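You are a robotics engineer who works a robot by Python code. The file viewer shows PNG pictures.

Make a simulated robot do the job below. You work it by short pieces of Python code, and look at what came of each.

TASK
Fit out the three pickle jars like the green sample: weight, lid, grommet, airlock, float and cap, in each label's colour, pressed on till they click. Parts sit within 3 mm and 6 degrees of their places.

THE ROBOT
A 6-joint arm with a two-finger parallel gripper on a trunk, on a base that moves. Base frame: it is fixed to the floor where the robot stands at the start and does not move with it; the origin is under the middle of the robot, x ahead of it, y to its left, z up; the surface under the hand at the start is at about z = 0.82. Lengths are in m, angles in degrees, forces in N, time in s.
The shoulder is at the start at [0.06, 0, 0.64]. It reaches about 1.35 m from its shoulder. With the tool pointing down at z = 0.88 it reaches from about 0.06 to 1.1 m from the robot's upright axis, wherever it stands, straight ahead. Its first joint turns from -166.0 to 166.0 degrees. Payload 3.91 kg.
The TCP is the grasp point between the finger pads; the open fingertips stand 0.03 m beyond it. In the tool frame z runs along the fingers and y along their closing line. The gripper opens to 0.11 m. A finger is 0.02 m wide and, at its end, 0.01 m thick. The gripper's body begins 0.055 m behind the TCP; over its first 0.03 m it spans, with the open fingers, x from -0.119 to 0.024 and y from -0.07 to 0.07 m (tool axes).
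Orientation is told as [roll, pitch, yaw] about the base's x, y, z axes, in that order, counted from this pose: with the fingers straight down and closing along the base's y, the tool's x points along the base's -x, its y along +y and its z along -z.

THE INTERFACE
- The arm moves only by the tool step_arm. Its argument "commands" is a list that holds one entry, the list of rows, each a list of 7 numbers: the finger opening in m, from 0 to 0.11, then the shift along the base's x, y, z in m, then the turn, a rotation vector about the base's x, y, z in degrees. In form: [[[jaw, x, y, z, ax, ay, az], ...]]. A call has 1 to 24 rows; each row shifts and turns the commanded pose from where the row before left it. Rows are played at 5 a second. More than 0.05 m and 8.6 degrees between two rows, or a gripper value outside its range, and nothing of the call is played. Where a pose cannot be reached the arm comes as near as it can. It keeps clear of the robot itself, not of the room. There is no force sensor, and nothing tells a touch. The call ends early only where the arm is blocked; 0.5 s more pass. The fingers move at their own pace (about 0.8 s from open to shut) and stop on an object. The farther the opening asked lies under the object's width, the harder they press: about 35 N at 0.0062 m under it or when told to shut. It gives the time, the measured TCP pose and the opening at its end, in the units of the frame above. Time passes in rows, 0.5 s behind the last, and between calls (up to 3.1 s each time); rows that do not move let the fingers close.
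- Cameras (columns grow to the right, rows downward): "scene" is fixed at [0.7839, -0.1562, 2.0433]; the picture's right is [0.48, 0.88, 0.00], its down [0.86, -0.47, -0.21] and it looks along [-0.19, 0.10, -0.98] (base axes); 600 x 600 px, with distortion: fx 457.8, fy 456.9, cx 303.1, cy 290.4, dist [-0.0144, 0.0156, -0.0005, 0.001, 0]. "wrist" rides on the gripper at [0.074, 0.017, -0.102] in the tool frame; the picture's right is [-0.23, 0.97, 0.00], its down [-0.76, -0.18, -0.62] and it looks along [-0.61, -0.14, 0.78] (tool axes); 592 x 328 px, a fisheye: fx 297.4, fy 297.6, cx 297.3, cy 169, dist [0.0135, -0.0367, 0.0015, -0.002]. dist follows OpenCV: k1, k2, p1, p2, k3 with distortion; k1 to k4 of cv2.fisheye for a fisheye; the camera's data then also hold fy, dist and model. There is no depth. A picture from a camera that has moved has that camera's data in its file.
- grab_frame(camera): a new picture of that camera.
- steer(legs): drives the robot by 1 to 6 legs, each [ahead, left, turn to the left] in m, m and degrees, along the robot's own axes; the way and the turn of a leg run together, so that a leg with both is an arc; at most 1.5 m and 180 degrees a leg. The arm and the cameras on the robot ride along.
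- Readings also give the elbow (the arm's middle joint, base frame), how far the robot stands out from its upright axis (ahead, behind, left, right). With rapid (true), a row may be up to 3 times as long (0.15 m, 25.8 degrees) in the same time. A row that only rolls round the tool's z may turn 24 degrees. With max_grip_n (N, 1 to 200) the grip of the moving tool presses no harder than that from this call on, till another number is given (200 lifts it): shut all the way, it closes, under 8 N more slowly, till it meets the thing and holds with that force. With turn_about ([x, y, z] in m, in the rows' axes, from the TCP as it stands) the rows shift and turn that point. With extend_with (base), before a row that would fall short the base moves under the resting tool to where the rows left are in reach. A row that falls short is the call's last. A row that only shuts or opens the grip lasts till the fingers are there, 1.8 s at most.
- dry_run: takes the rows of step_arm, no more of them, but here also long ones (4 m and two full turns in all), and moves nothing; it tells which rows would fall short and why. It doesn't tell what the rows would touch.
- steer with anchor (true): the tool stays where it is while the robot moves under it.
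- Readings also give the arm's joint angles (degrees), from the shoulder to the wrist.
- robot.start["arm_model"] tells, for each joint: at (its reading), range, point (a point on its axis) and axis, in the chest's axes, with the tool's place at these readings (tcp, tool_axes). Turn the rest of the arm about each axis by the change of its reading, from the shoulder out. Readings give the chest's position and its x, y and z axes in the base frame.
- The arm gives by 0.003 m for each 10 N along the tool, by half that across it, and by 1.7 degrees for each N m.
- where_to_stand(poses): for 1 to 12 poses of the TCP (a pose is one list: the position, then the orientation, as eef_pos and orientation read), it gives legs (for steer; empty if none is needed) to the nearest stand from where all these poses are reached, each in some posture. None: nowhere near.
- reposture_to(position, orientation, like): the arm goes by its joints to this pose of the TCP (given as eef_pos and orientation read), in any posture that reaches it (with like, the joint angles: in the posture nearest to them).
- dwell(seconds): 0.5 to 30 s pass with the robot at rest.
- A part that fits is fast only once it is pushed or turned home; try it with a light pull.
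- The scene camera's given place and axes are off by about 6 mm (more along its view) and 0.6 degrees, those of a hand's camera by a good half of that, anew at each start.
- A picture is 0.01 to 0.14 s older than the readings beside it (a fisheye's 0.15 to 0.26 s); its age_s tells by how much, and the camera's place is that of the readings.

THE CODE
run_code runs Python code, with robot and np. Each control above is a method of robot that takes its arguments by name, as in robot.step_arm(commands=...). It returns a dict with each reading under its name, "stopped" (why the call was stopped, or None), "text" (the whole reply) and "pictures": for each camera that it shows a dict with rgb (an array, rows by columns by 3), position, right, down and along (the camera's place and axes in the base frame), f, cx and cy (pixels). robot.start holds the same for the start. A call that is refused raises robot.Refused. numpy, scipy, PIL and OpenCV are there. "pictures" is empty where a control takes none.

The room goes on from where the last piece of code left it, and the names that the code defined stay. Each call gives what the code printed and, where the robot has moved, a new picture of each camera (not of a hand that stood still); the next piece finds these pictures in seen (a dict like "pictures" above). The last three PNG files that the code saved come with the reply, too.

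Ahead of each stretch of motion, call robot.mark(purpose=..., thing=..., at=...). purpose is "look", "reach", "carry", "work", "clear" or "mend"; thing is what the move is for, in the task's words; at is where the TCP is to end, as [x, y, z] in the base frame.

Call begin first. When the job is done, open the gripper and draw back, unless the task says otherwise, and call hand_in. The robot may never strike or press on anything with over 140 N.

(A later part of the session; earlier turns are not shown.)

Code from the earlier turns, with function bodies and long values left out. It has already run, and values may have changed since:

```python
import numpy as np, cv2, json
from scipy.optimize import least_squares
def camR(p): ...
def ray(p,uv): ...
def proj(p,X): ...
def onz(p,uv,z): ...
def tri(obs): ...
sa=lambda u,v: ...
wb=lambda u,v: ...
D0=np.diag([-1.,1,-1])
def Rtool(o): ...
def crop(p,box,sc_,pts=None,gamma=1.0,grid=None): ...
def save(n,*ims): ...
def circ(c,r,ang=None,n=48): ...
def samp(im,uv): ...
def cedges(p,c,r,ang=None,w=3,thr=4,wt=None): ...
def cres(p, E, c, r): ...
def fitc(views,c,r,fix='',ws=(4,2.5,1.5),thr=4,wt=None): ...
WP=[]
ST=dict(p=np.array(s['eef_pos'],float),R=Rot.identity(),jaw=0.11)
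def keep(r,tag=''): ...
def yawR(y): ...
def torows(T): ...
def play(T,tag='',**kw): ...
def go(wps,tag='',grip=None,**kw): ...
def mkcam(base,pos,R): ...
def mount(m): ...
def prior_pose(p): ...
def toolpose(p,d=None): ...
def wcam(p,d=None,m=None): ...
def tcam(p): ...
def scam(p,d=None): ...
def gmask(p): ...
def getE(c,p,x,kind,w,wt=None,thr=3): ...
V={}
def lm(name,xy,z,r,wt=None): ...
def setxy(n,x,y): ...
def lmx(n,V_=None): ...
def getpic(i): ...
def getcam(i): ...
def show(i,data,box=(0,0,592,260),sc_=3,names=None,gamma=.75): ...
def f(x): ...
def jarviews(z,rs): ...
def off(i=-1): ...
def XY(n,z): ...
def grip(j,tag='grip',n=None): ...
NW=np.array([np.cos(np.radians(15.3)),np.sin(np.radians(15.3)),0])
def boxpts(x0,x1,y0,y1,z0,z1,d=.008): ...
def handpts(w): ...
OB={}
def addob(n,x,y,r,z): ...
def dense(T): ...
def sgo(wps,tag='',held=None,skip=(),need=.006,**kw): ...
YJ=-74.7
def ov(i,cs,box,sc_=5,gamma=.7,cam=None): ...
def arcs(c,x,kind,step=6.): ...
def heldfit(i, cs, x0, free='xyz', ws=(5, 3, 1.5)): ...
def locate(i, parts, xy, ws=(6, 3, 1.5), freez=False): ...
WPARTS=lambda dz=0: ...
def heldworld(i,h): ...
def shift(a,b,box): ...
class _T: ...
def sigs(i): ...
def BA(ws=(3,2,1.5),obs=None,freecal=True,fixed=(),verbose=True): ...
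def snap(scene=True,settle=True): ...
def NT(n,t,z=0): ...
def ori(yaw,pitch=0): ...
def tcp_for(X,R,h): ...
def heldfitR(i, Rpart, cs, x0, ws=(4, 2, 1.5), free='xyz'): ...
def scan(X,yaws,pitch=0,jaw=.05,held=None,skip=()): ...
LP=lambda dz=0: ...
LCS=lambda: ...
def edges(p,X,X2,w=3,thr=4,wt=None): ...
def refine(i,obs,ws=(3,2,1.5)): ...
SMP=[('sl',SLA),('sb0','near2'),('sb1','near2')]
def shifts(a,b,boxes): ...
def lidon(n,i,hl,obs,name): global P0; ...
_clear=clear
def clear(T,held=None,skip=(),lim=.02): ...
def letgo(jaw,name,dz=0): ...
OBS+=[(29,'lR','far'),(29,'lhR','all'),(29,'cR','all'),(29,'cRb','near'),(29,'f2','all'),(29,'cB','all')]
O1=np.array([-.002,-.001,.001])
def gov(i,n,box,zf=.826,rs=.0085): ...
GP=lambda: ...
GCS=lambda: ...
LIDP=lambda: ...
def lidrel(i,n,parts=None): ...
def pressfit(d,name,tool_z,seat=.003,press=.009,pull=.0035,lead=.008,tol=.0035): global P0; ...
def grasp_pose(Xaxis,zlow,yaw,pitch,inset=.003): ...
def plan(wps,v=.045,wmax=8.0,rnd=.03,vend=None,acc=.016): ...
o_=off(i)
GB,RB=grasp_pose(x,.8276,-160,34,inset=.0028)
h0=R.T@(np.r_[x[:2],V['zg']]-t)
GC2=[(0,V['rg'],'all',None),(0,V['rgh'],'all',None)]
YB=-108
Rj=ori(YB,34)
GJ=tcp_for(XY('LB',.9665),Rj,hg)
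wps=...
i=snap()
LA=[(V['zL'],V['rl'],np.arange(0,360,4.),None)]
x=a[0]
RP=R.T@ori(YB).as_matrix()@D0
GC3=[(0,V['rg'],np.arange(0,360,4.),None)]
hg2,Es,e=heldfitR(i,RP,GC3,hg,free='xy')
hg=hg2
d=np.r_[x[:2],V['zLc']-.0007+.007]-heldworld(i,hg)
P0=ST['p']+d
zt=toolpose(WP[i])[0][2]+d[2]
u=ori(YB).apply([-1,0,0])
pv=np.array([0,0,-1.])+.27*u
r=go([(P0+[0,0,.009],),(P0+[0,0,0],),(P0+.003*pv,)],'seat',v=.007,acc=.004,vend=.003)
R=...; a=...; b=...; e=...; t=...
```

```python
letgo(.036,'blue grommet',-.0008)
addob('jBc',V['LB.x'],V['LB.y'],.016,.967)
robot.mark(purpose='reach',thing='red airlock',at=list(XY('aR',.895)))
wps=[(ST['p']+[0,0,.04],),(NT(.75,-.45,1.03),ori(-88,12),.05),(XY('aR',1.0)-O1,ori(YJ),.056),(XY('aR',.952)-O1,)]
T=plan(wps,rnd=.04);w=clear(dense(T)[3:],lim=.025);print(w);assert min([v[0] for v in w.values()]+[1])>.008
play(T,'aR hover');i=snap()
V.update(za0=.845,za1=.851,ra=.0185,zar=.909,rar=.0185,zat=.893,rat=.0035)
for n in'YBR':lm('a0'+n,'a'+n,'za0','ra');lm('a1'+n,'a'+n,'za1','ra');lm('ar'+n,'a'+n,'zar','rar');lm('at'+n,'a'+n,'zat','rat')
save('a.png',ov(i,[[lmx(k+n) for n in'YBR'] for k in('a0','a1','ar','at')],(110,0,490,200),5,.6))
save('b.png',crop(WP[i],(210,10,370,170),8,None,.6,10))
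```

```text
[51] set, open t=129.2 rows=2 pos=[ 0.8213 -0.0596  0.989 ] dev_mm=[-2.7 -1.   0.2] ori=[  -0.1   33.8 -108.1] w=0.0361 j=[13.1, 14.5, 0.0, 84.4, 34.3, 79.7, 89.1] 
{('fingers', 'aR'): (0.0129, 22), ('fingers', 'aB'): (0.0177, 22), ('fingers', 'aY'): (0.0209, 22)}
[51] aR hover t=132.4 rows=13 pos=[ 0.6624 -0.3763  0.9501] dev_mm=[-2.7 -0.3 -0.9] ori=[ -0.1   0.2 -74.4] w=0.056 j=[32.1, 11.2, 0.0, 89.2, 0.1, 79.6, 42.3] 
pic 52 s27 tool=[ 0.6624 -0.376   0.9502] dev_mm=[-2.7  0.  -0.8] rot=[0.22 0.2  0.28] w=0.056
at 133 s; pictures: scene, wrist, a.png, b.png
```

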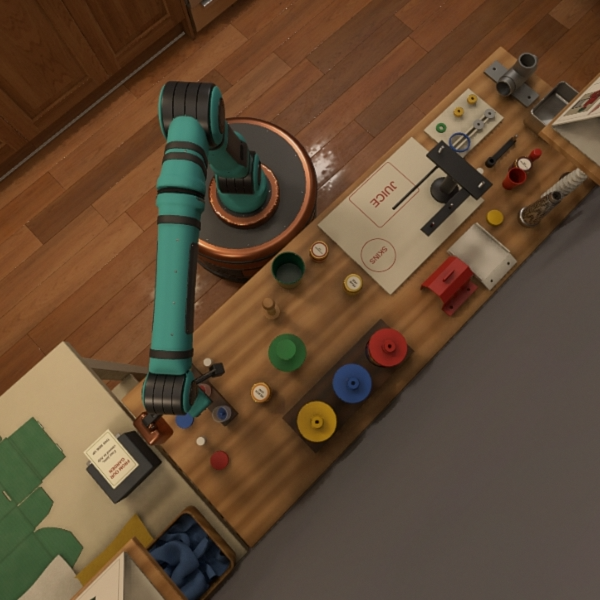

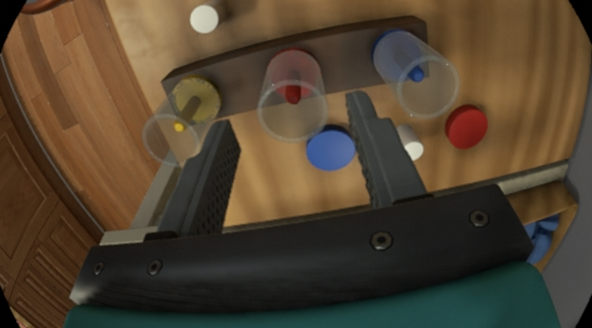

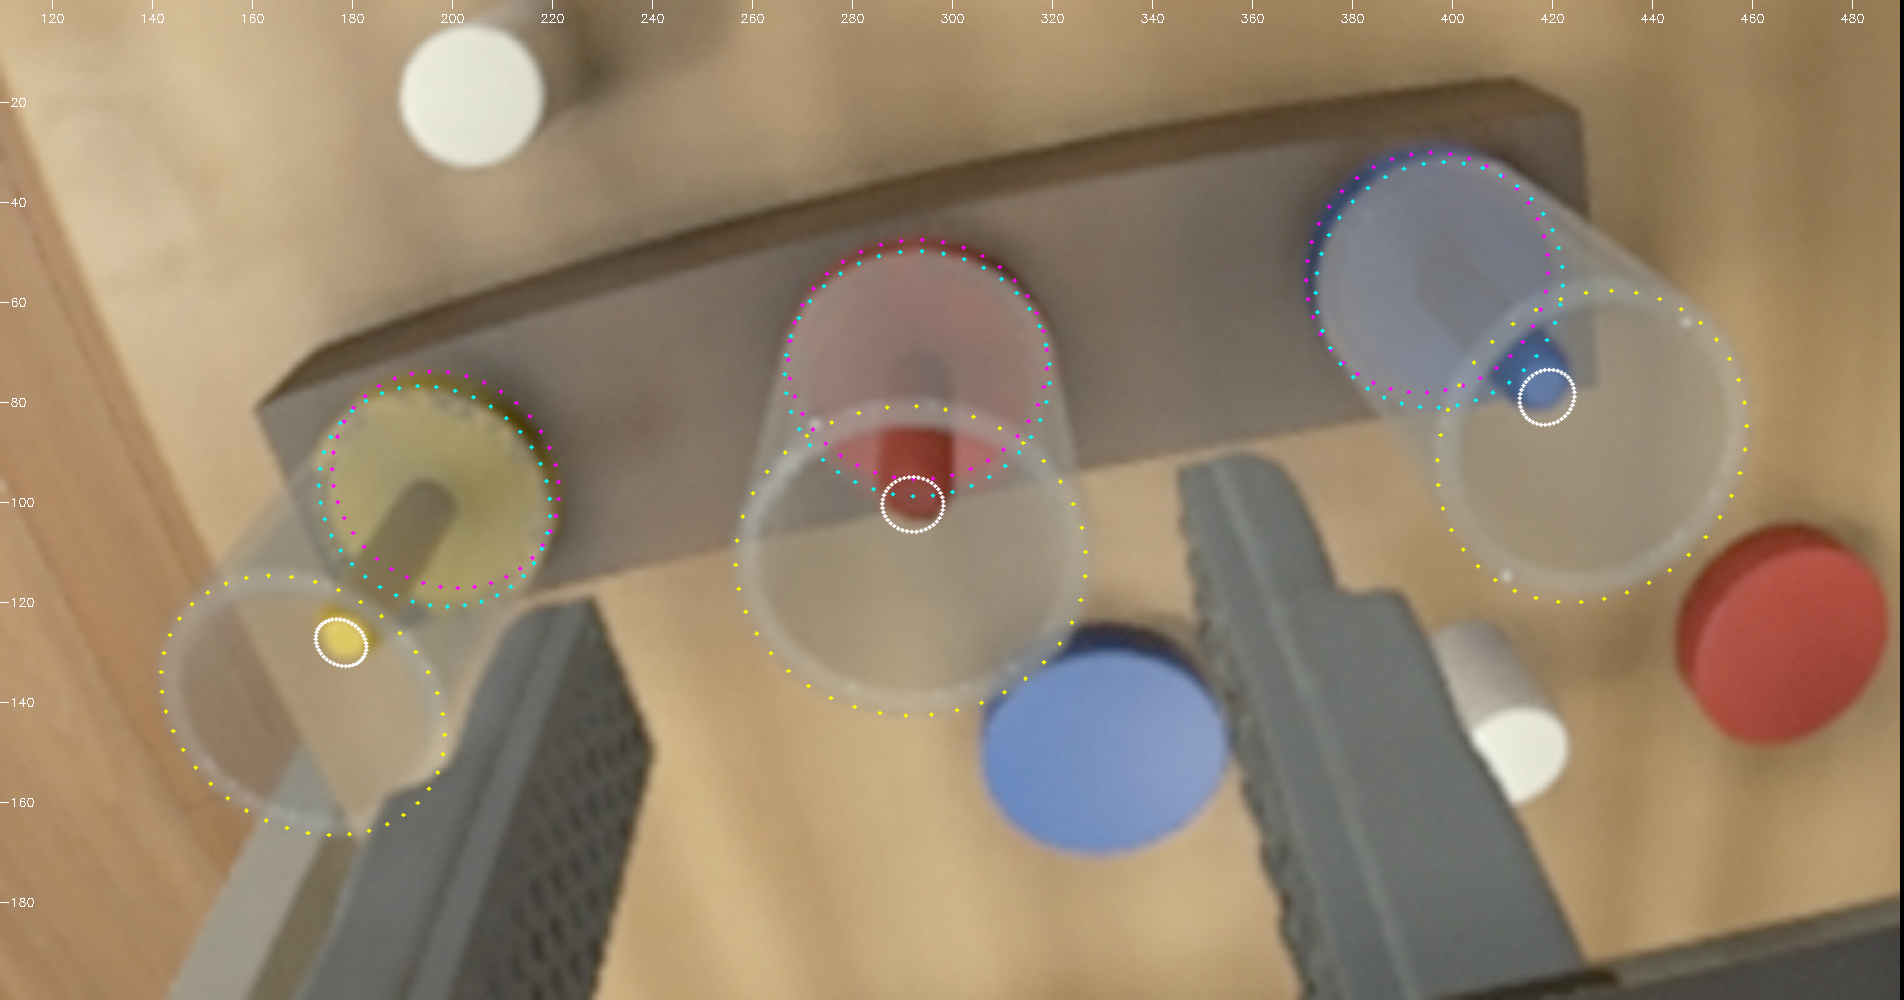

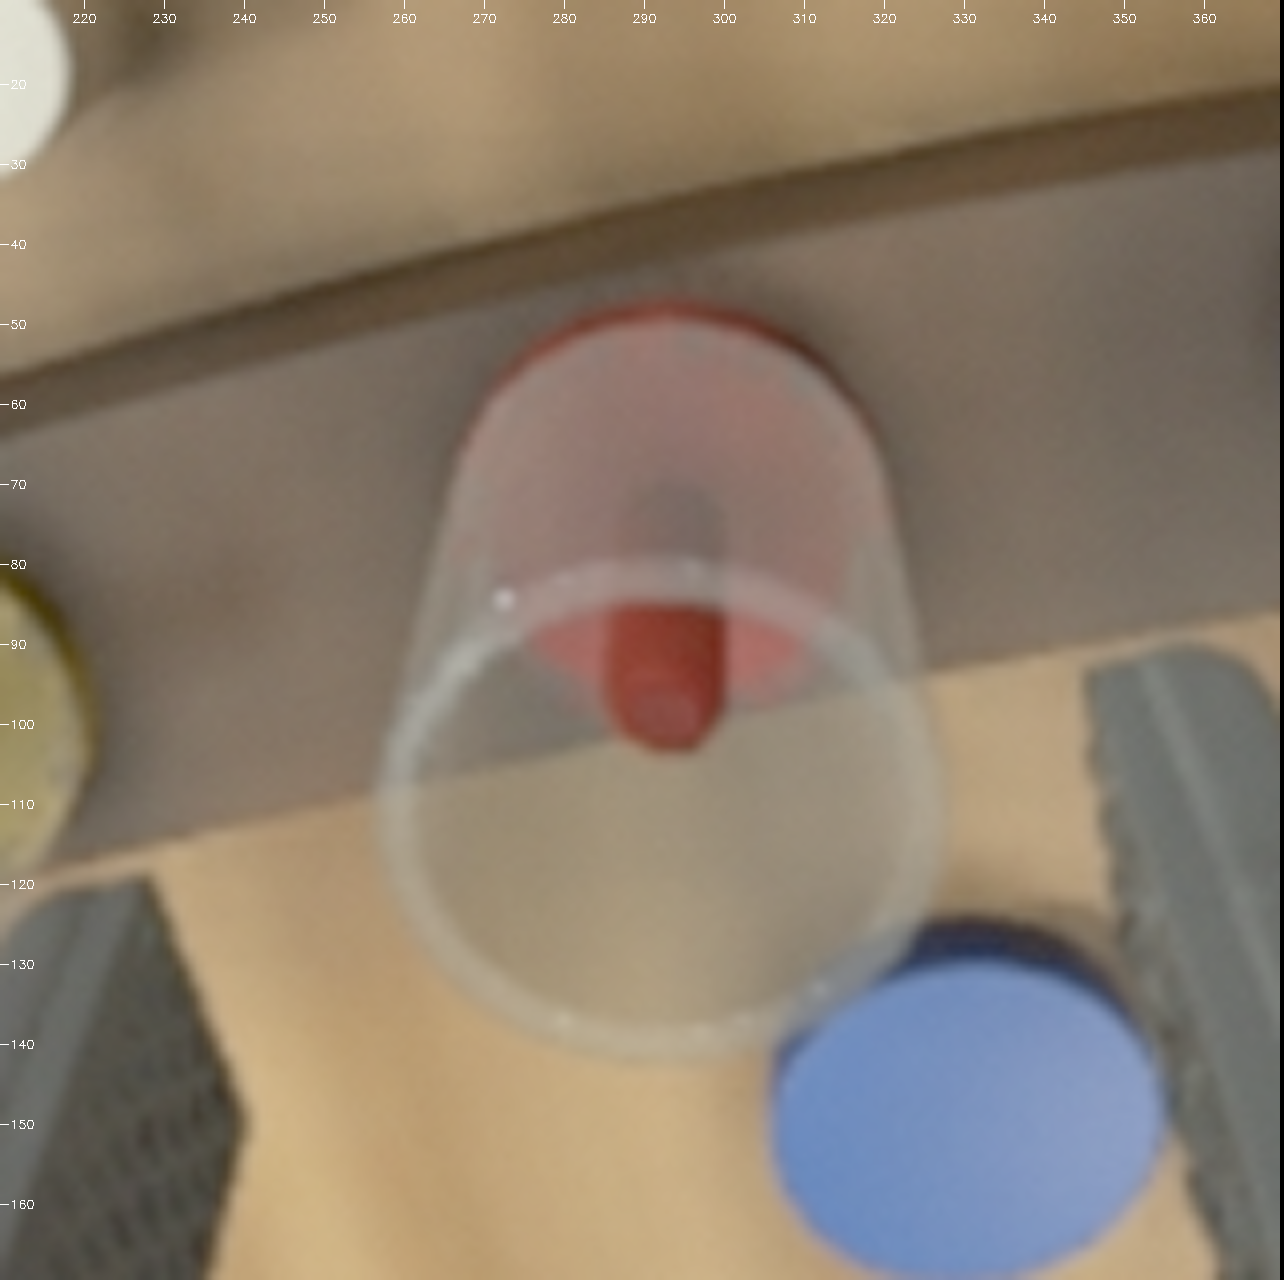

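```python
V.update(rari=.0166,rar=.019,zat=.891,rat=.003)
for n in'YBR':lm('ai'+n,'a'+n,'zar','rari')
NEAR=180+np.arange(-60,61,5.)
AO=[(52,k+n,a_) for n in'YBR' for k,a_ in(('a0',NEAR),('a1',NEAR),('ai','all'),('ar','all'))]+[(52,'f1','all'),(52,'cB','all'),(52,'cBb','near'),(52,'cR','all'),(52,'cRb','near'),(52,'f2','all')]
AO+=[(0,k+n,NEAR) for n in'YBR' for k in('a0','a1')]+[(6,k+n,NEAR) for n in'YR' for k in('a0','a1')]+[(29,'a0B',NEAR),(29,'a1B',NEAR),(1,'arB','far')]
data=BA(ws=(1.5,1.2),obs=OBS+AO);OBS+=AO
print(tri([(getcam(52),(293,99)),(getcam(0),(114,83))]),tri([(getcam(52),(178,127.5)),(getcam(0),(81,39))]),tri([(getcam(52),(418,77)),(getcam(0),(151,126.5))]))
save('a.png',show(52,data,(110,0,490,200),5,gamma=.6))
refine(41,SMP+[('gB','far')]);cx_,cy_=V['smp.x'],V['smp.y'];z=V['zsl'];za=z+.0195
cs=[[cx_,cy_,z,.045],[cx_,cy_,z+.0125,.016]],[[cx_,cy_,za,.0185],[cx_,cy_,za+.006,.0185]],[[cx_,cy_,za+.019,.01],[cx_,cy_,za+.049,.01]],[[cx_,cy_,za+.067,.022],[cx_,cy_,za+.056,.022]]
save('b.png',ov(41,cs,(30,130,150,285),6,.55),crop(WP[41],(30,130,150,285),6,None,.55))
```

```text
aB.x=0.7360  aB.y=-0.3577  aR.x=0.6633  aR.y=-0.3774  aY.x=0.5910  aY.y=-0.3970  cB.x=0.6995  cB.y=-0.4555  cR.x=0.8311  cR.y=-0.4235  f1.x=0.6023  f1.y=-0.3365  f2.x=0.7674  f2.y=-0.4390  gB.x=0.9687  gB.y=-0.2844  gR.x=0.6787  gR.y=0.0987  gY.x=0.7186  gY.y=0.1700  jB.x=0.8266  jB.y=-0.0469  jR.x=0.7949  jR.y=0.0688  jY.x=0.8584  jY.y=-0.1627  lB.x=0.6375  lB.y=-0.0134  lR.x=0.9460  lR.y=-0.3847  lY.x=0.5718  lY.y=-0.2529  ra=0.0186  rar=0.0188  rari=0.0160  rb=0.0404  rc=0.0220  rf=0.0100  rg=0.0124  rj=0.0413  rk=0.0075  rl=0.0448  rlc=0.0160  rlh=0.0091  rp=0.0320  rs=0.0400  rw=0.0324  smp.x=0.6875  smp.y=-0.1469  w1.x=0.8320  w1.y=-0.2948  w2.x=0.6144  w2.y=-0.5046  w3.x=0.7915  w3.y=0.2037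  zT=0.8200  za0=0.8455  za1=0.8532  zar=0.9087  zb0=0.8663  zb1=0.8835  zc=0.8311  zf=0.8496  zg=0.8336  zj=0.9391  zk=0.8452  zl=0.8342  zlc=0.8468  zp=0.9050  zs=0.8417  zsb0=0.8605  zsb1=0.8773  zsl=0.9403  zw=0.8300
m [-0.0041  0.0027  0.0041 -0.2582 -0.1035  0.1628] [0.0003 0.0002 0.0006 0.0413 0.0452 0.0626] sc [-0.0072 -0.0025 -0.0098  0.1908 -0.2497 -0.4674]
7 [-0.93  0.51 -0.14  0.04  0.14  0.14]; 8 [-1.2   0.98  1.17 -0.4  -0.02 -0.29]; 10 [-1.38 -1.65  0.16  0.09 -0.24  0.02]; 13 [-1.12 -0.19  0.66 -0.07  0.05  0.03]; 14 [ 0.35  0.27  0.24 -0.13  0.05 -0.03]; 16 [-0.45  0.49  0.04 -0.07 -0.09  0.03]; 17 [-0.16  0.07 -0.39 -0.03 -0.02 -0.01]; 18 [ 0.42  0.1  -0.66 -0.09 -0.1   0.04]; 20 [ 0.09  0.07  0.96  0.08 -0.06 -0.03]; 24 [ 0.21  0.53 -0.83 -0.04 -0.06  0.09]; 29 [-0.15 -0.    0.44  0.22  0.1   0.03]; 52 [-0.04 -0.68  0.39  0.08 -0.17 -0.16]; 
bad: [(0, 'w1k', 0.56), (5, 'rB', 0.5), (5, 'rR', 0.55), (4, 'rY', 0.49), (7, 'sl', 0.42), (7, 'rY', 0.37), (10, 'sl', 0.36), (13, 'rB', 0.44), (14, 'b0R', 0.43), (16, 'rR', 0.38), (17, 'rR', 0.73), (52, 'a0Y', 0.44), (52, 'a0R', 0.84), (52, 'a1R', 0.55), (52, 'arR', 0.55), (0, 'a0Y', 1.06), (6, 'a0Y', 0.67), (6, 'a1Y', 0.37), (6, 'a0R', 1.33), (29, 'a0B', 0.38), (1, 'arB', 0.4)]
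(array([ 0.6636, -0.3776,  0.8917]), [array([-0.3,  0.1]), array([0.1, 0.1])]) (array([ 0.5913, -0.3967,  0.8932]), [array([-0. ,  0.1]), array([ 0., -0.])]) (array([ 0.7373, -0.3593,  0.8878]), [array([-0.7, -0.3]), array([0. , 0.4])])
at 133 s; pictures: a.png, b.png
```

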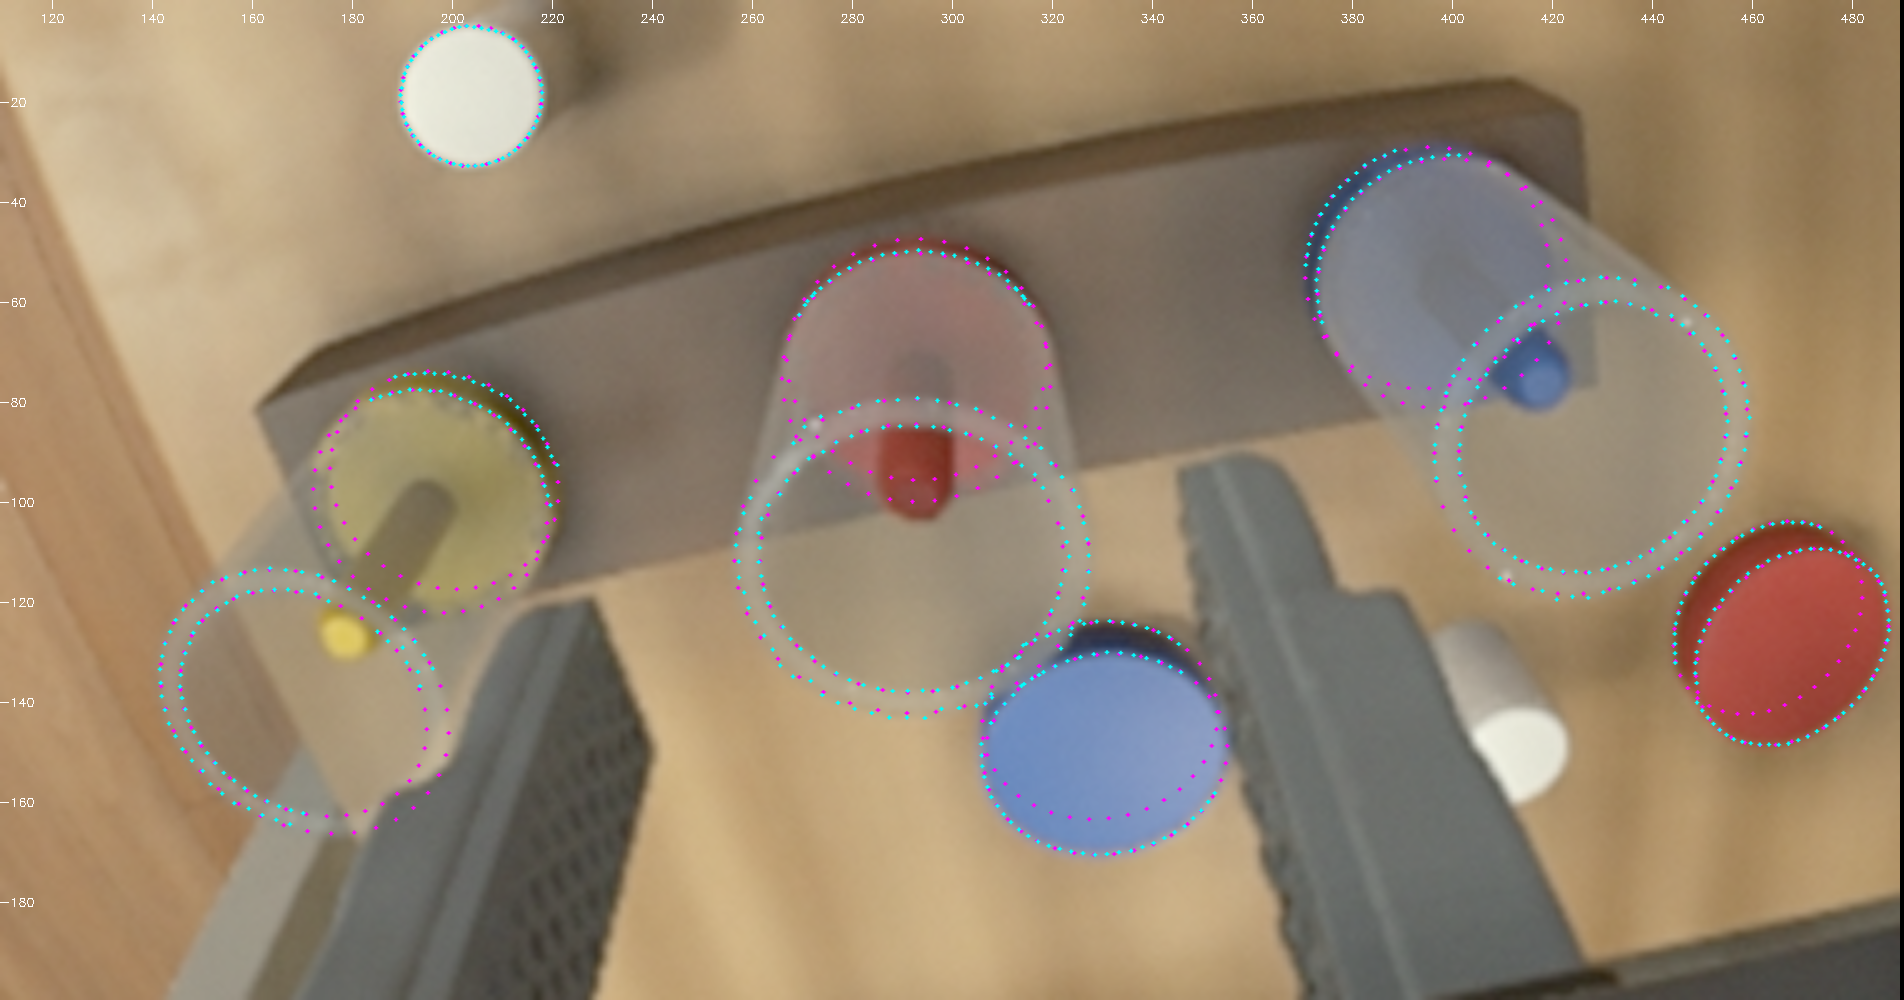

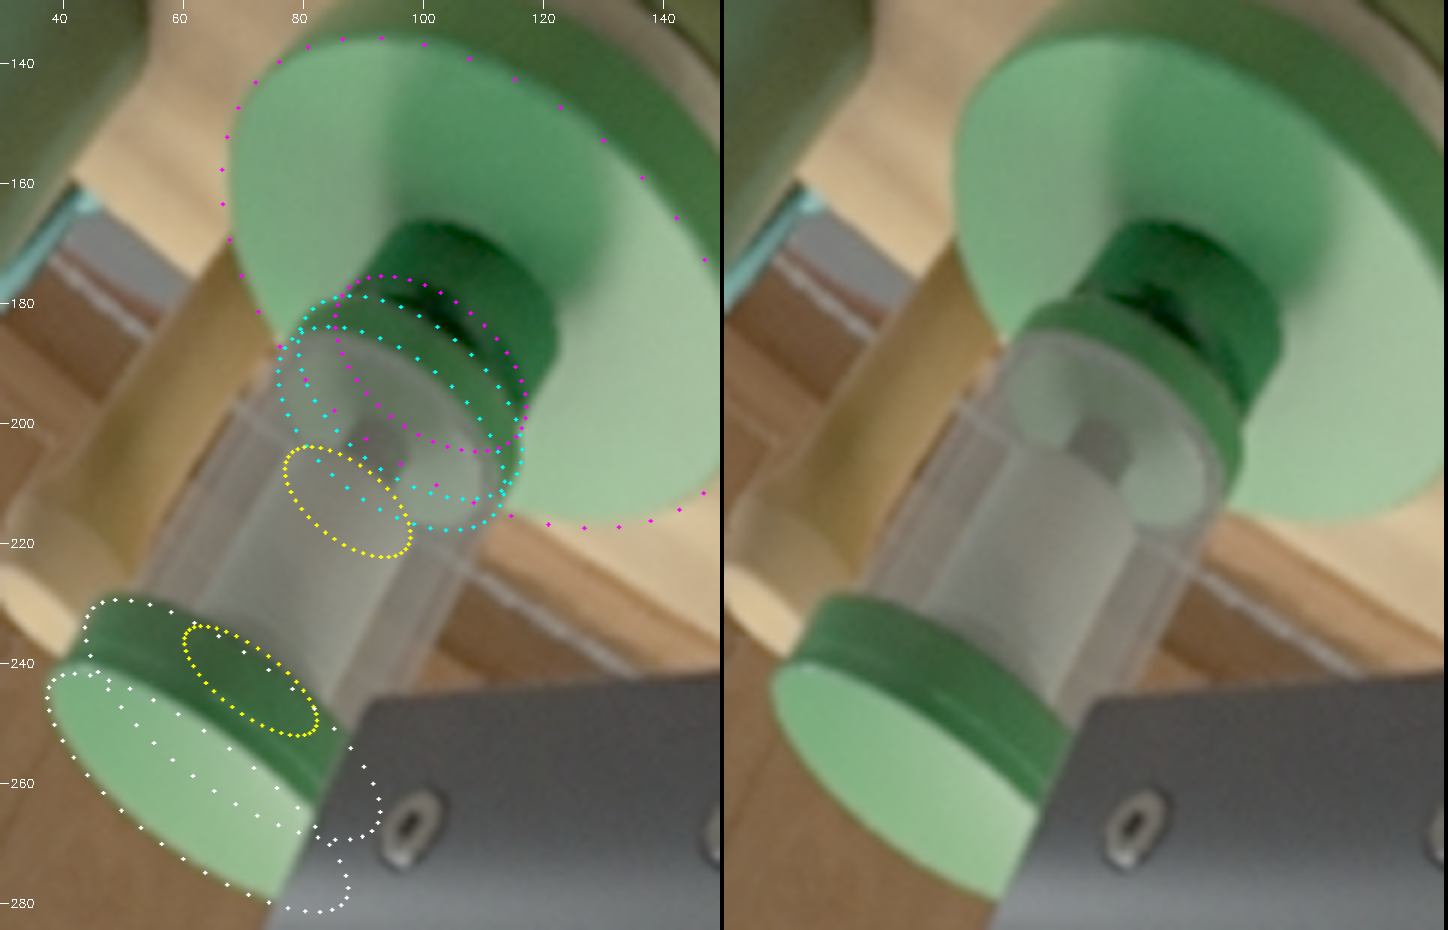

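```python
o_=off(52);G=XY('aR',.895)
sgo([(G-o_,)],'aR down',vend=.008,skip=('aR',));grip(0.0);i=snap(False)
def airfit(i,z_rim,x0=(0,0),ws=(2,1.2),fixz=True):
    # rim and base centres in the tool frame, z_rim = rim depth
    p=WP[i];c=tcam(p);Hh=V['zar']-V['za1'];H0=V['zar']-V['za0']
    cs=[(0,V['rari'],'all',None),(0,V['rar'],np.r_[-50:51:5],None),(Hh,V['ra'],180+np.arange(-70,71,4.),None),(H0,V['ra'],180+np.arange(-50,51,4.),None)]
    y=np.r_[x0,x0,z_rim].astype(float)
    cen=lambda y,dz:np.r_[y[:2]+(y[2:4]-y[:2])*dz/H0,y[4]+dz]
    for w in ws:
        Es=[getE(c,p,np.r_[cen(y,dz),r_],k,w,wt) for dz,r_,k,wt in cs]
        def f(q):
            yy=y.copy();yy[:len(q)]=q;return np.concatenate([cres(c,E,cen(yy,s_[0]),s_[1]) for s_,E in zip(cs,Es) if len(E)])
        o=least_squares(f,y[:4 if fixz else 5],loss='cauchy',f_scale=.4,x_scale=.001);y[:len(o.x)]=o.x
    return cen(y,0),cen(y,H0),Es,round(float(np.median(np.abs(o.fun))),2)
zr=toolpose(WP[i])[0][2]-V['zar']
hr,hb,Es,e=airfit(i,zr,ws=(3,2,1.2));print(hr,hb,e,airfit(i,zr,hr[:2],fixz=False)[:2]);ia=i
save('b.png',crop(WP[i],(220,60,360,220),6,[np.vstack(Es)],.6,20))
del OB['aR']
robot.mark(purpose='carry',thing='red airlock',at=list(XY('LR',1.016)))
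HA=(.019,-.015,.076,.037)
sgo([(np.r_[G[:2],1.0]-o_,),(NT(.73,-.45,1.07),),(NT(.775,-.30,1.07),),(XY('LR',1.07)-O1,),(XY('LR',1.048)-O1,)],'aR over jar',held=HA,rnd=.04,vend=.006,need=.004,skip=[k for k in OB if k.startswith('rack')]);i=snap()
hr,hb,Es,e=airfit(i,zr,hr[:2]);print(hr,hb,e,heldworld(i,hr),heldworld(i,hb))
a=locate(i,LIDP()[:3],XY('LR',0),ws=(4,2,1.5),freez=True);b=locate(i,LIDP()[:3],a[0],ws=(2,1.5));print(a[::2],b[::2]);x=a[0]
save('a.png',crop(WP[i],(200,0,380,220),6,[np.vstack(a[1]+Es),np.vstack([proj(getcam(i),circ([*x[:2],q[0]+x[2]],q[1],n=30)) for q in LIDP()[:3]+[(.9663,V['rg'])]])],.6,20))
```

```text
clearance {('fingers', 'aY'): (0.0088, 3), ('fingers', 'aB'): (0.0035, 7), ('fingers', 'rack1'): (0.0174, 7), ('fingers', 'rack2'): (0.0174, 7), ('fingers', 'rack3'): (0.0174, 7), ('fingers', 'rack4'): (0.0174, 7), ('fingers', 'rack5'): (0.0174, 7)}
Traceback (most recent call last):
  File "code69", line 3, in <module>
    sgo([(G-o_,)],'aR down',vend=.008,skip=('aR',));grip(0.0);i=snap(False)
    ~~~^^^^^^^^^^^^^^^^^^^^^^^^^^^^^^^^^^^^^^^^^^^^
  File "code16", line 40, in sgo
    assert all(v[0]>=need for v in w.values()),'too close'
           ~~~^^^^^^^^^^^^^^^^^^^^^^^^^^^^^^^^
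AssertionError: too close
at 133 s; pictures: none, as the robot has not moved
```

```python
for n in'YBR':addob('a'+n,V['a'+n+'.x'],V['a'+n+'.y'],.019,.909)
sgo([(G+[0,0,.04]-o_,None,.048),(G-o_,)],'aR down',vend=.008,skip=('aR',));grip(0.0);i=snap(False)
def airfit(i,z_rim,x0=(0,0),ws=(2,1.2),fixz=True):
    # rim and base centres in the tool frame, z_rim = rim depth
    p=WP[i];c=tcam(p);Hh=V['zar']-V['za1'];H0=V['zar']-V['za0']
    cs=[(0,V['rari'],'all',None),(0,V['rar'],np.r_[-50:51:5],None),(Hh,V['ra'],180+np.arange(-70,71,4.),None),(H0,V['ra'],180+np.arange(-50,51,4.),None)]
    y=np.r_[x0,x0,z_rim].astype(float)
    cen=lambda y,dz:np.r_[y[:2]+(y[2:4]-y[:2])*dz/H0,y[4]+dz]
    for w in ws:
        Es=[getE(c,p,np.r_[cen(y,dz),r_],k,w,wt) for dz,r_,k,wt in cs]
        def f(q):
            yy=y.copy();yy[:len(q)]=q;return np.concatenate([cres(c,E,cen(yy,s_[0]),s_[1]) for s_,E in zip(cs,Es) if len(E)])
        o=least_squares(f,y[:4 if fixz else 5],loss='cauchy',f_scale=.4,x_scale=.001);y[:len(o.x)]=o.x
    return cen(y,0),cen(y,H0),Es,round(float(np.median(np.abs(o.fun))),2)
zr=toolpose(WP[i])[0][2]-V['zar']
hr,hb,Es,e=airfit(i,zr,ws=(3,2,1.2));print(hr,hb,e,airfit(i,zr,hr[:2],fixz=False)[:2]);ia=i
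save('b.png',crop(WP[i],(220,60,360,220),6,[np.vstack(Es)],.6,20))
del OB['aR']
robot.mark(purpose='carry',thing='red airlock',at=list(XY('LR',1.016)))
HA=(.019,-.015,.076,.037)
RK=[k for k in OB if k.startswith('rack')]
sgo([(np.r_[G[:2],1.03]-o_,),(NT(.73,-.47,1.07),),(NT(.775,-.30,1.07),),(XY('LR',1.07)-O1,),(XY('LR',1.048)-O1,)],'aR over jar',held=HA,rnd=.04,vend=.006,need=.003,skip=RK);i=snap()
hr,hb,Es,e=airfit(i,zr,hr[:2]);print(hr,hb,e,heldworld(i,hr),heldworld(i,hb))
a=locate(i,LIDP()[:3],XY('LR',0),ws=(4,2,1.5),freez=True);b=locate(i,LIDP()[:3],a[0],ws=(2,1.5));print(a[::2],b[::2]);x=a[0]
save('a.png',crop(WP[i],(200,0,380,220),6,[np.vstack(a[1]+Es),np.vstack([proj(getcam(i),circ([*x[:2],q[0]+x[2]],q[1],n=30)) for q in LIDP()[:3]+[(.9663,V['rg'])]])],.6,20))
```

```text
clearance {('fingers', 'aB'): (0.0096, 3), ('fingers', 'aY'): (0.0148, 3), ('fingers', 'rack1'): (0.0176, 7), ('fingers', 'rack2'): (0.0174, 7), ('fingers', 'rack3'): (0.0174, 7), ('fingers', 'rack4'): (0.0174, 7), ('fingers', 'rack5'): (0.0174, 7)}
[52] aR down t=134.3 rows=4 pos=[ 0.6642 -0.3784  0.8954] dev_mm=[-1.9 -1.6 -0. ] ori=[ -0.1   0.3 -74.4] w=0.0483 j=[32.1, 12.1, 0.0, 93.7, 0.1, 74.2, 42.3] 
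[52] grip t=135.0 rows=1 pos=[ 0.6624 -0.3776  0.8968] dev_mm=[-3.7 -0.8  1.4] ori=[ -0.1   0.3 -74.5] w=0.0356 j=[32.2, 12.2, 0.0, 93.7, 0.2, 74.2, 42.2] 
pic 53 s27 tool=[ 0.6629 -0.3773  0.8968] dev_mm=[-3.2 -0.6  1.3] rot=[0.29 0.15 0.27] w=0.0356
[-0.0012 -0.0002 -0.0119] [ 0.0001 -0.0001  0.0513] 0.33 (array([ 0.0012, -0.0002, -0.0145]), array([0.0008, 0.0001, 0.0486]))
clearance {('fingers', 'aB'): (0.0151, 0), ('held', 'jRc'): (0.0041, 35)}
[53] aR over jar t=140.2 rows=18 pos=[0.7945 0.0689 1.0471] dev_mm=[-1.1 -0.5  0.1] ori=[ -0.1   0.  -74.6] w=0.0356 j=[-5.3, 13.6, 0.0, 75.9, 0.1, 90.3, 79.9] 
pic 54 s28 tool=[0.7938 0.0687 1.0471] dev_mm=[-1.8 -0.7  0.1] rot=[0.05 0.09 0.12] w=0.0356
[-0.0012 -0.0002 -0.0119] [-0.0001 -0.0001  0.0513] 0.22 [0.794  0.0675 1.059 ] [0.7937 0.0687 0.9958]
(array([ 0.7941,  0.0679, -0.0024]), 0.15) (array([0.7945, 0.0684, 0.    ]), 0.28)
at 141 s; pictures: scene, wrist, b.png, a.png
```

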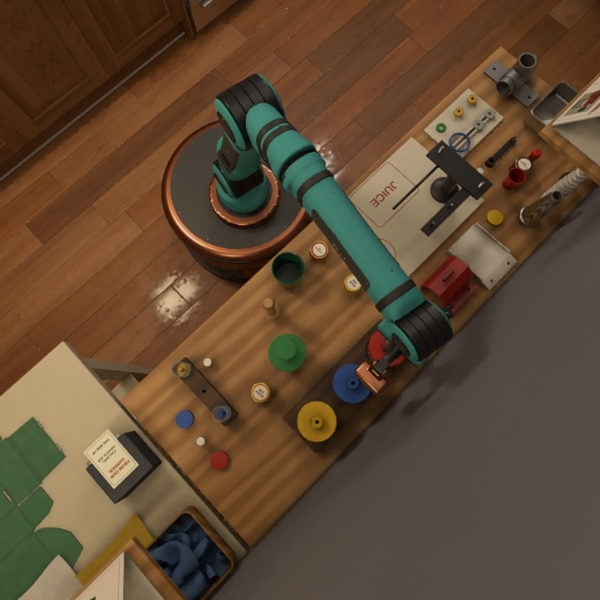

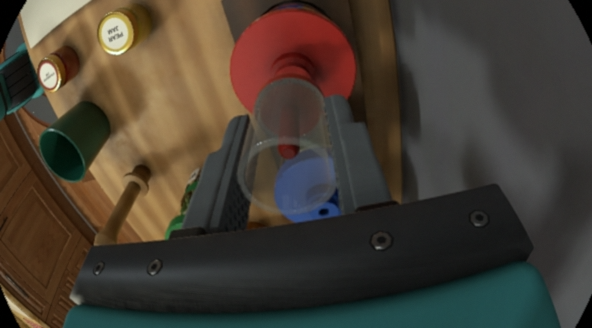

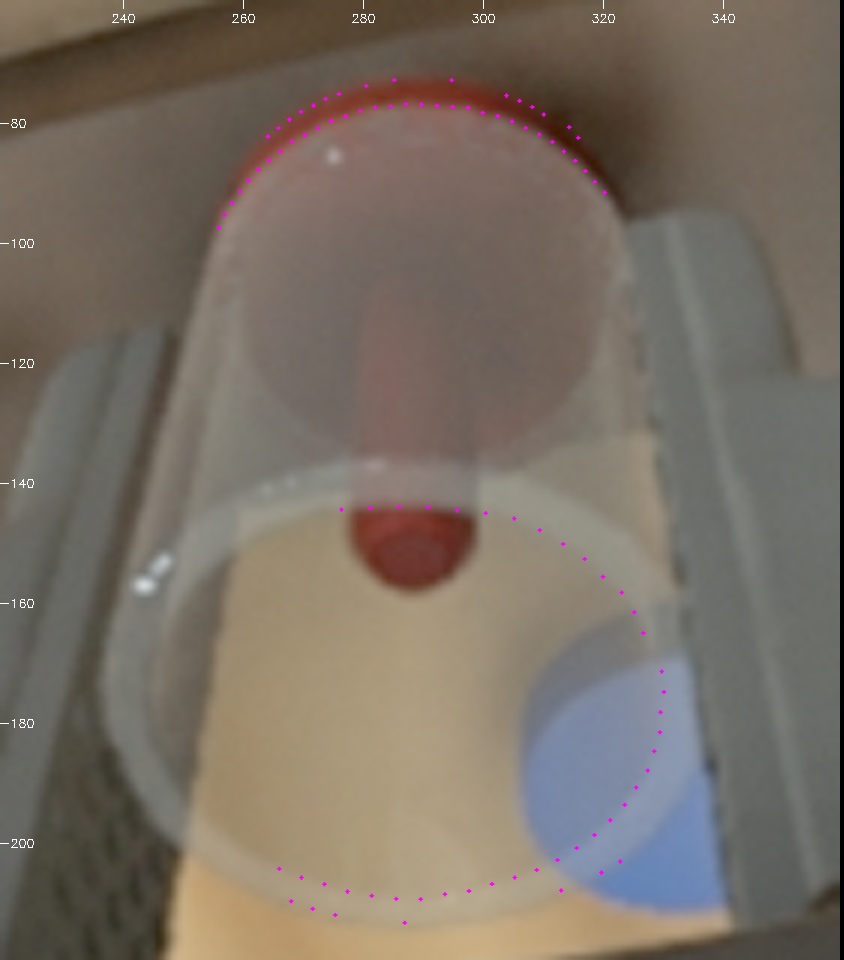

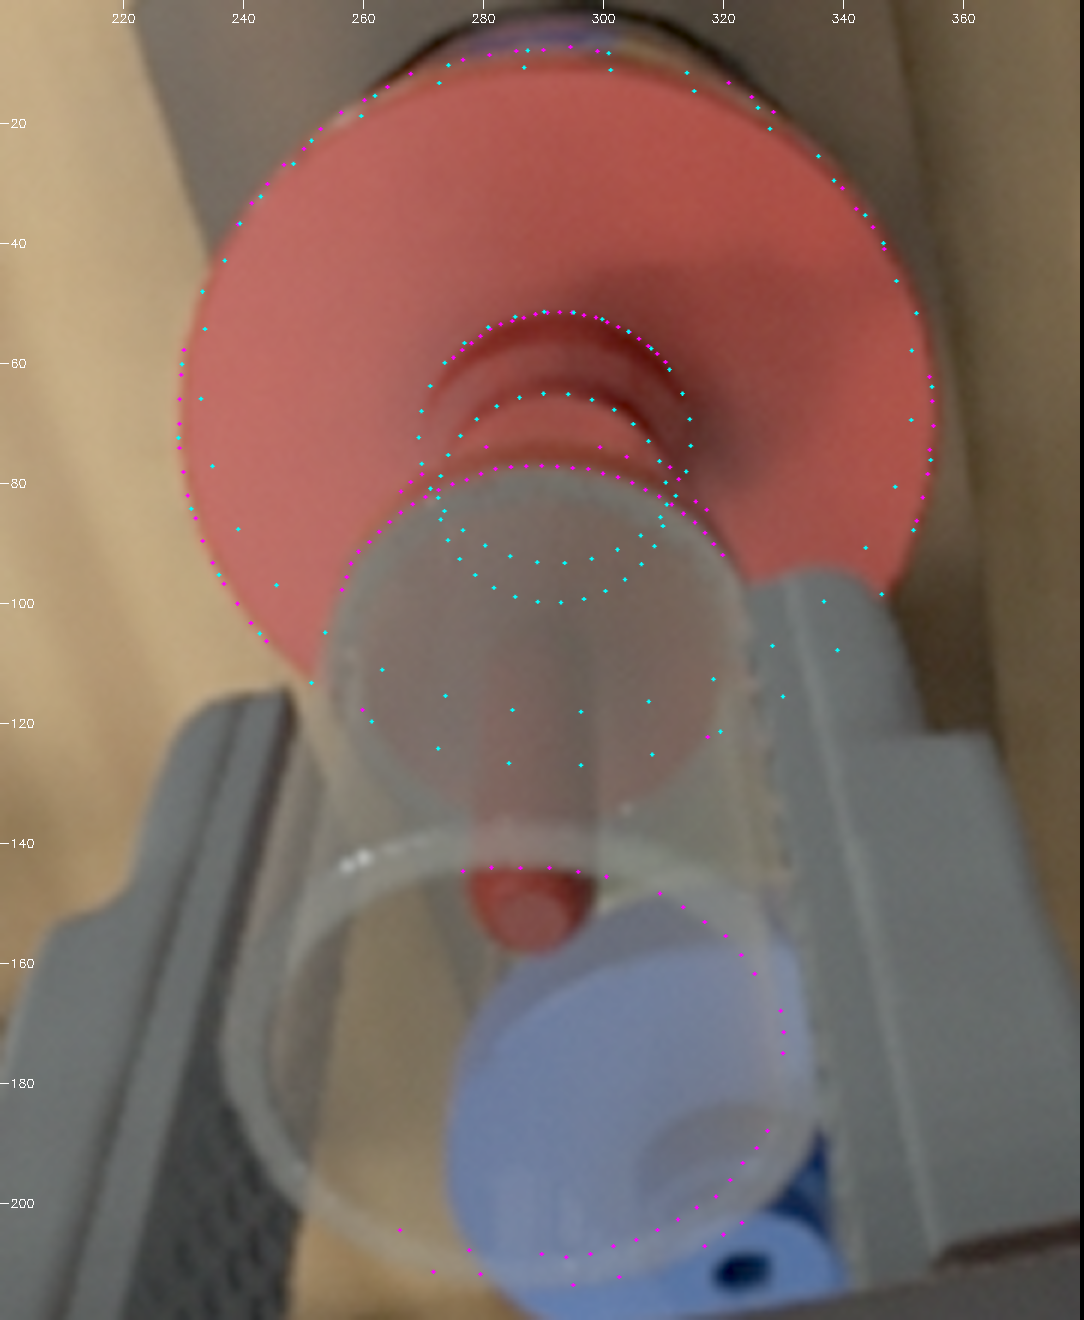

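```python
V.update(zL=.9466,zLc=.9591,zLb=.9323);ZG=.9657
zr=-.0135;hr,hb,Es,e=airfit(i,zr,hr[:2]);print(hr,hb)
b=locate(i,LIDP()[:3],a[0],ws=(2,1.5));x=b[0]
d=np.r_[x[:2],ZG]-heldworld(i,hb);print(d);P0=ST['p']+d
robot.mark(purpose='work',thing='red airlock',at=list(XY('LR',1.015)))
go([(P0+[0,0,.027],),(P0+[0,0,.015],)],'aR half',v=.008,acc=.004,vend=.003);i=snap(False)
hr,hb,Es,e=airfit(i,zr,hr[:2]);print(hr,hb,e,heldworld(i,hr),heldworld(i,hb))
a=locate(i,LIDP()[:3],XY('LR',0),ws=(4,2,1.5),freez=True);b=locate(i,LIDP()[:3],a[0],ws=(2,1.5));print(a[::2],b[::2]);x=b[0]
save('a.png',crop(WP[i],(200,0,380,220),5,[np.vstack(a[1]+Es),np.vstack([proj(getcam(i),circ([*x[:2],q[0]+x[2]],q[1],n=30)) for q in LIDP()[:3]+[(ZG,V['rg'])]])],.6,20))
```

```text
[-0.     -0.0002 -0.0135] [-0.0024 -0.0006  0.0497]
[ 0.0005  0.002  -0.0317]
[54] aR half t=141.8 rows=4 pos=[0.7927 0.071  1.035 ] dev_mm=[-3.5 -0.4  4.7] ori=[  0.3   0.  -74.6] w=0.0356 j=[-5.4, 13.5, 0.0, 77.4, 0.1, 88.7, 80.0] 
pic 55 s28 tool=[0.7928 0.0706 1.0354] dev_mm=[-3.3 -0.8  5.1] rot=[ 0.17 -0.25  0.1 ] w=0.0356
[ 0.     -0.0003 -0.0135] [0.0003 0.0001 0.0497] 0.28 [0.7924 0.0705 1.0489] [0.793  0.0711 0.9858]
(array([ 0.7935,  0.0688, -0.0008]), 0.29) (array([0.7937, 0.0689, 0.    ]), 0.34)
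at 142 s; pictures: scene, wrist, a.png
```

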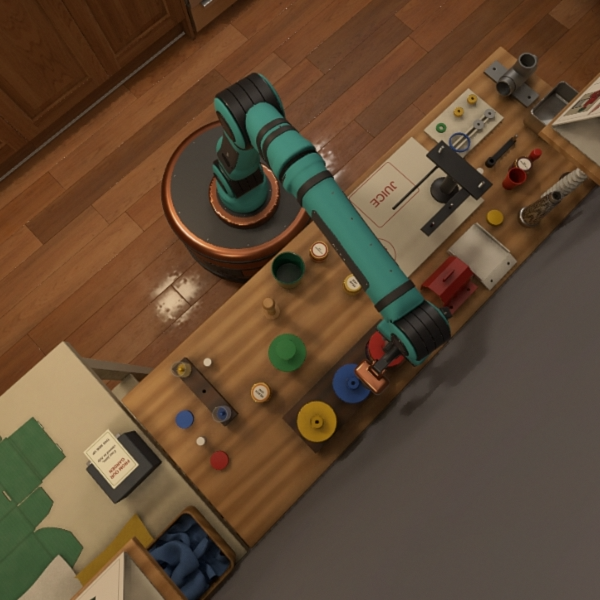

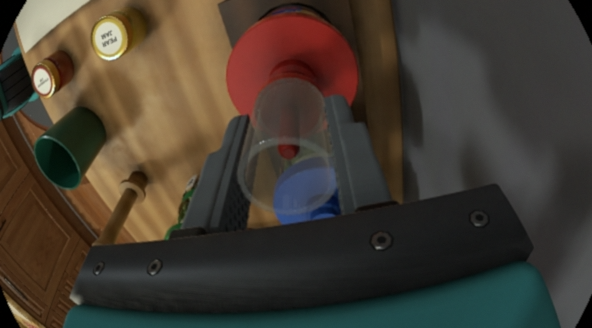

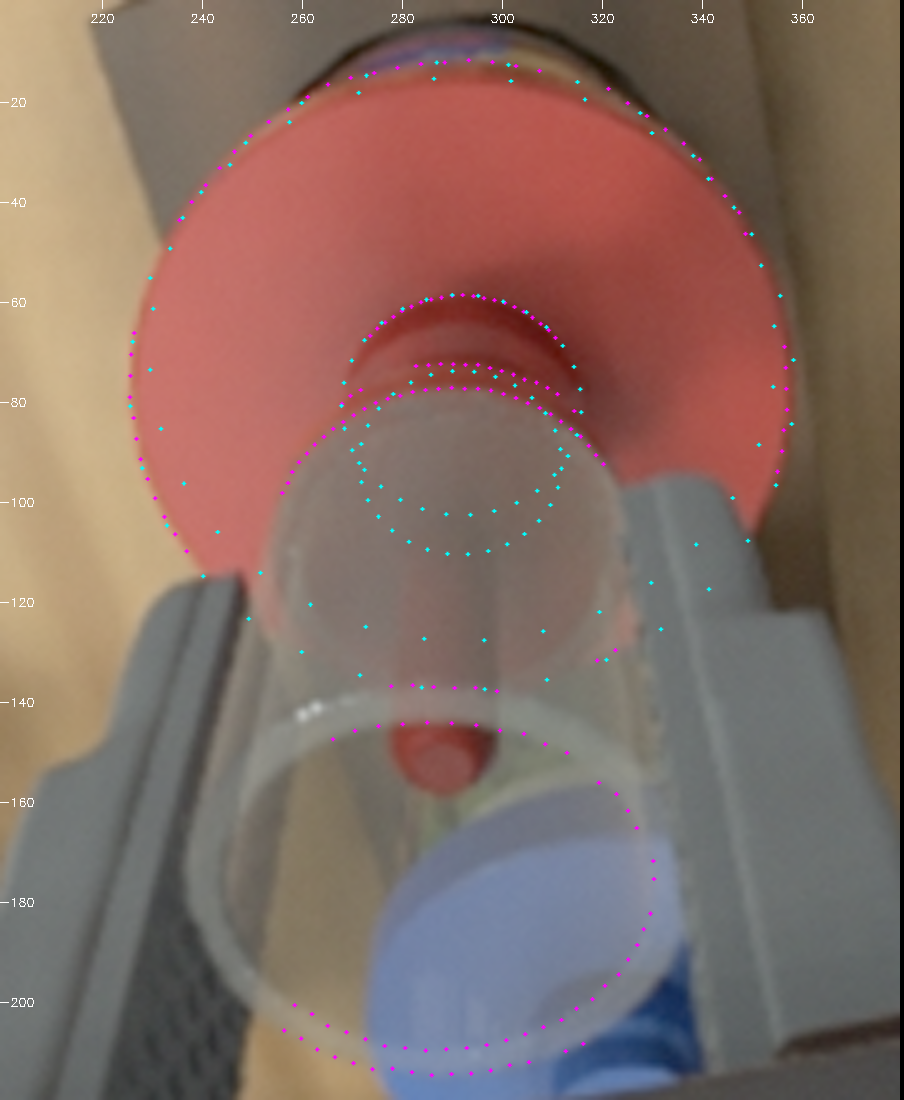

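```python
robot.mark(purpose='mend',thing='red airlock',at=list(XY('LR',1.038)))
P0=np.r_[.7961,.0688,P0[2]]
R_=ST['R'];play([(ST['p']+[0,0,.008],R_,0.),(P0+[0,0,.024],R_,0.)],'lift, shift');i=snap(False)
hr=np.array([0.,-.0002,zr]);hb=np.array([.0003,0,zr+V['zar']-V['za0']])
a=locate(i,LIDP()[:3],XY('LR',0),ws=(3,2,1.5),freez=True);b=locate(i,LIDP()[:3],a[0],ws=(2,1.5));print(a[::2],b[::2],heldworld(i,hb));x=b[0]
```

```text
[55] lift, shift t=143.2 rows=2 pos=[0.7933 0.0668 1.0398] dev_mm=[-2.8 -2.   0.5] ori=[ -0.1   0.1 -74.6] w=0.0356 j=[-5.2, 13.6, 0.0, 76.7, 0.0, 89.5, 79.8] 
pic 56 s28 tool=[0.794  0.0669 1.0396] dev_mm=[-2.1 -1.9  0.3] rot=[0.08 0.12 0.11] w=0.0356
(array([ 0.7938,  0.068 , -0.0007]), 0.23) (array([0.7939, 0.068 , 0.    ]), 0.26) [0.7939 0.0673 0.99  ]
at 144 s; pictures: scene, wrist
```

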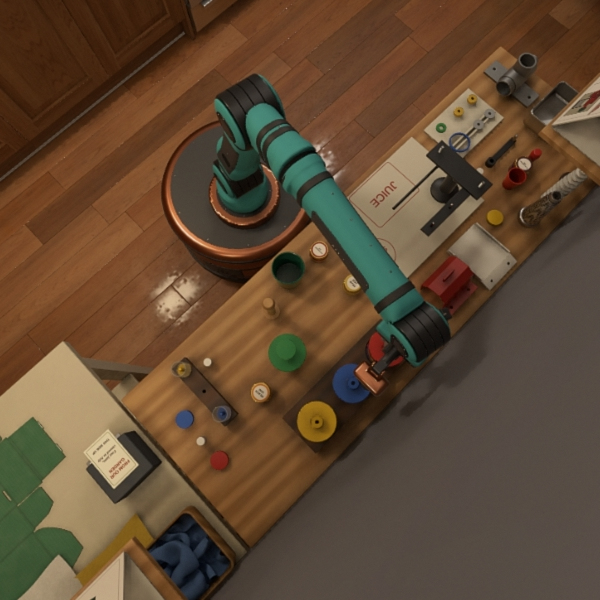

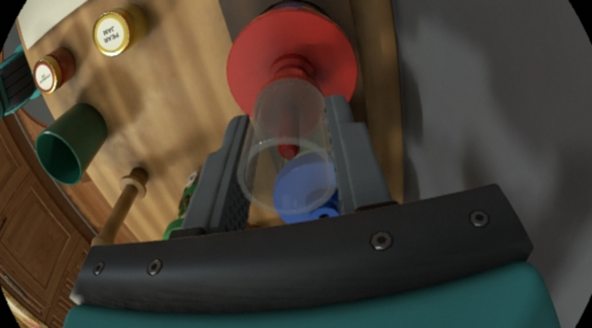

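```python
def airin(n,i,hb,x,name,k=1.0):
    global P0
    d=np.r_[x[:2],ZG]-heldworld(i,hb);d[:2]*=k;P0=ST['p']+d;zt=toolpose(WP[i])[0][2]+d[2];print('d',d,zt)
    assert np.hypot(*d[:2])<.004
    robot.mark(purpose='work',thing=name,at=list(P0))
    r=go([(P0+[0,0,.0225],),(P0+[0,0,.014],)],'enter',v=.006,acc=.004,vend=.003)
    if r['eef_pos'][2]>zt+.014+.003:print('blocked');snap(False);return
    r=go([(P0+[0,0,-.003],)],'seat',v=.007,acc=.005,vend=.003)
    if r['eef_pos'][2]>zt+.0035:print('not down');snap(False);return
    go([(P0+[0,0,-.0095],)],'press',v=.004,acc=.004);a=snap(False)
    go([(P0+[0,0,.003],)],'pull',v=.008,acc=.008);b=snap(False)
    for q in(a,b):print(lidrel(q,n))
    shifts(a,b,dict(lidL=(212,40,250,115),lidR=(335,35,378,95),air=(270,135,310,165)))
    save('a.png',*[crop(WP[q],(200,0,385,220),5,None,.6,20) for q in(a,b)])
    return a,b
setxy('LR',*x[:2])
ab=airin('R',i,hb,x,'red airlock')
```

```text
d [ 0.      0.0007 -0.0243] 1.015370076999872
[56] enter t=144.6 rows=3 pos=[0.7934 0.0679 1.0298] dev_mm=[-2.7 -1.6  0.8] ori=[ -0.1   0.1 -74.5] w=0.0356 j=[-5.3, 13.5, 0.0, 77.9, 0.0, 88.4, 79.8] 
[56] seat t=145.7 rows=4 pos=[0.7934 0.0682 1.0144] dev_mm=[-2.7 -1.3  2.4] ori=[  0.2   0.1 -74.6] w=0.0356 j=[-5.3, 13.4, 0.0, 79.6, 0.0, 86.6, 79.8] 
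[56] press t=146.5 rows=2 pos=[0.7929 0.0683 1.0142] dev_mm=[-3.2 -1.2  8.7] ori=[  0.3  -0.1 -74.6] w=0.0356 j=[-5.3, 13.4, 0.0, 79.8, -0.1, 86.3, 79.9] 
pic 57 s28 tool=[0.7938 0.0681 1.0142] dev_mm=[-2.4 -1.4  8.6] rot=[ 0.09 -0.2   0.11] w=0.0356
[57] pull t=147.9 rows=2 pos=[0.7951 0.0677 1.0167] dev_mm=[-1.  -1.8 -1.3] ori=[ -0.2   0.1 -74.5] w=0.0356 j=[-5.3, 13.5, 0.0, 79.2, -0.1, 87.1, 79.9] 
pic 58 s28 tool=[0.7938 0.068  1.0182] dev_mm=[-2.3 -1.5  0.2] rot=[0.08 0.04 0.09] w=0.0356
(array([0.7942, 0.069 , 0.9464]), array([0.0007, 0.0003, 0.0678]), 0.23)
(array([0.7939, 0.0683, 0.9465]), array([0.0002, 0.0002, 0.0717]), 0.19)
57 58 [('lidL', array([ 1.54, -0.93])), ('lidR', array([-0.43, -0.41])), ('air', array([ 0.11, -0.26]))]
at 148 s; pictures: scene, wrist, a.png
```

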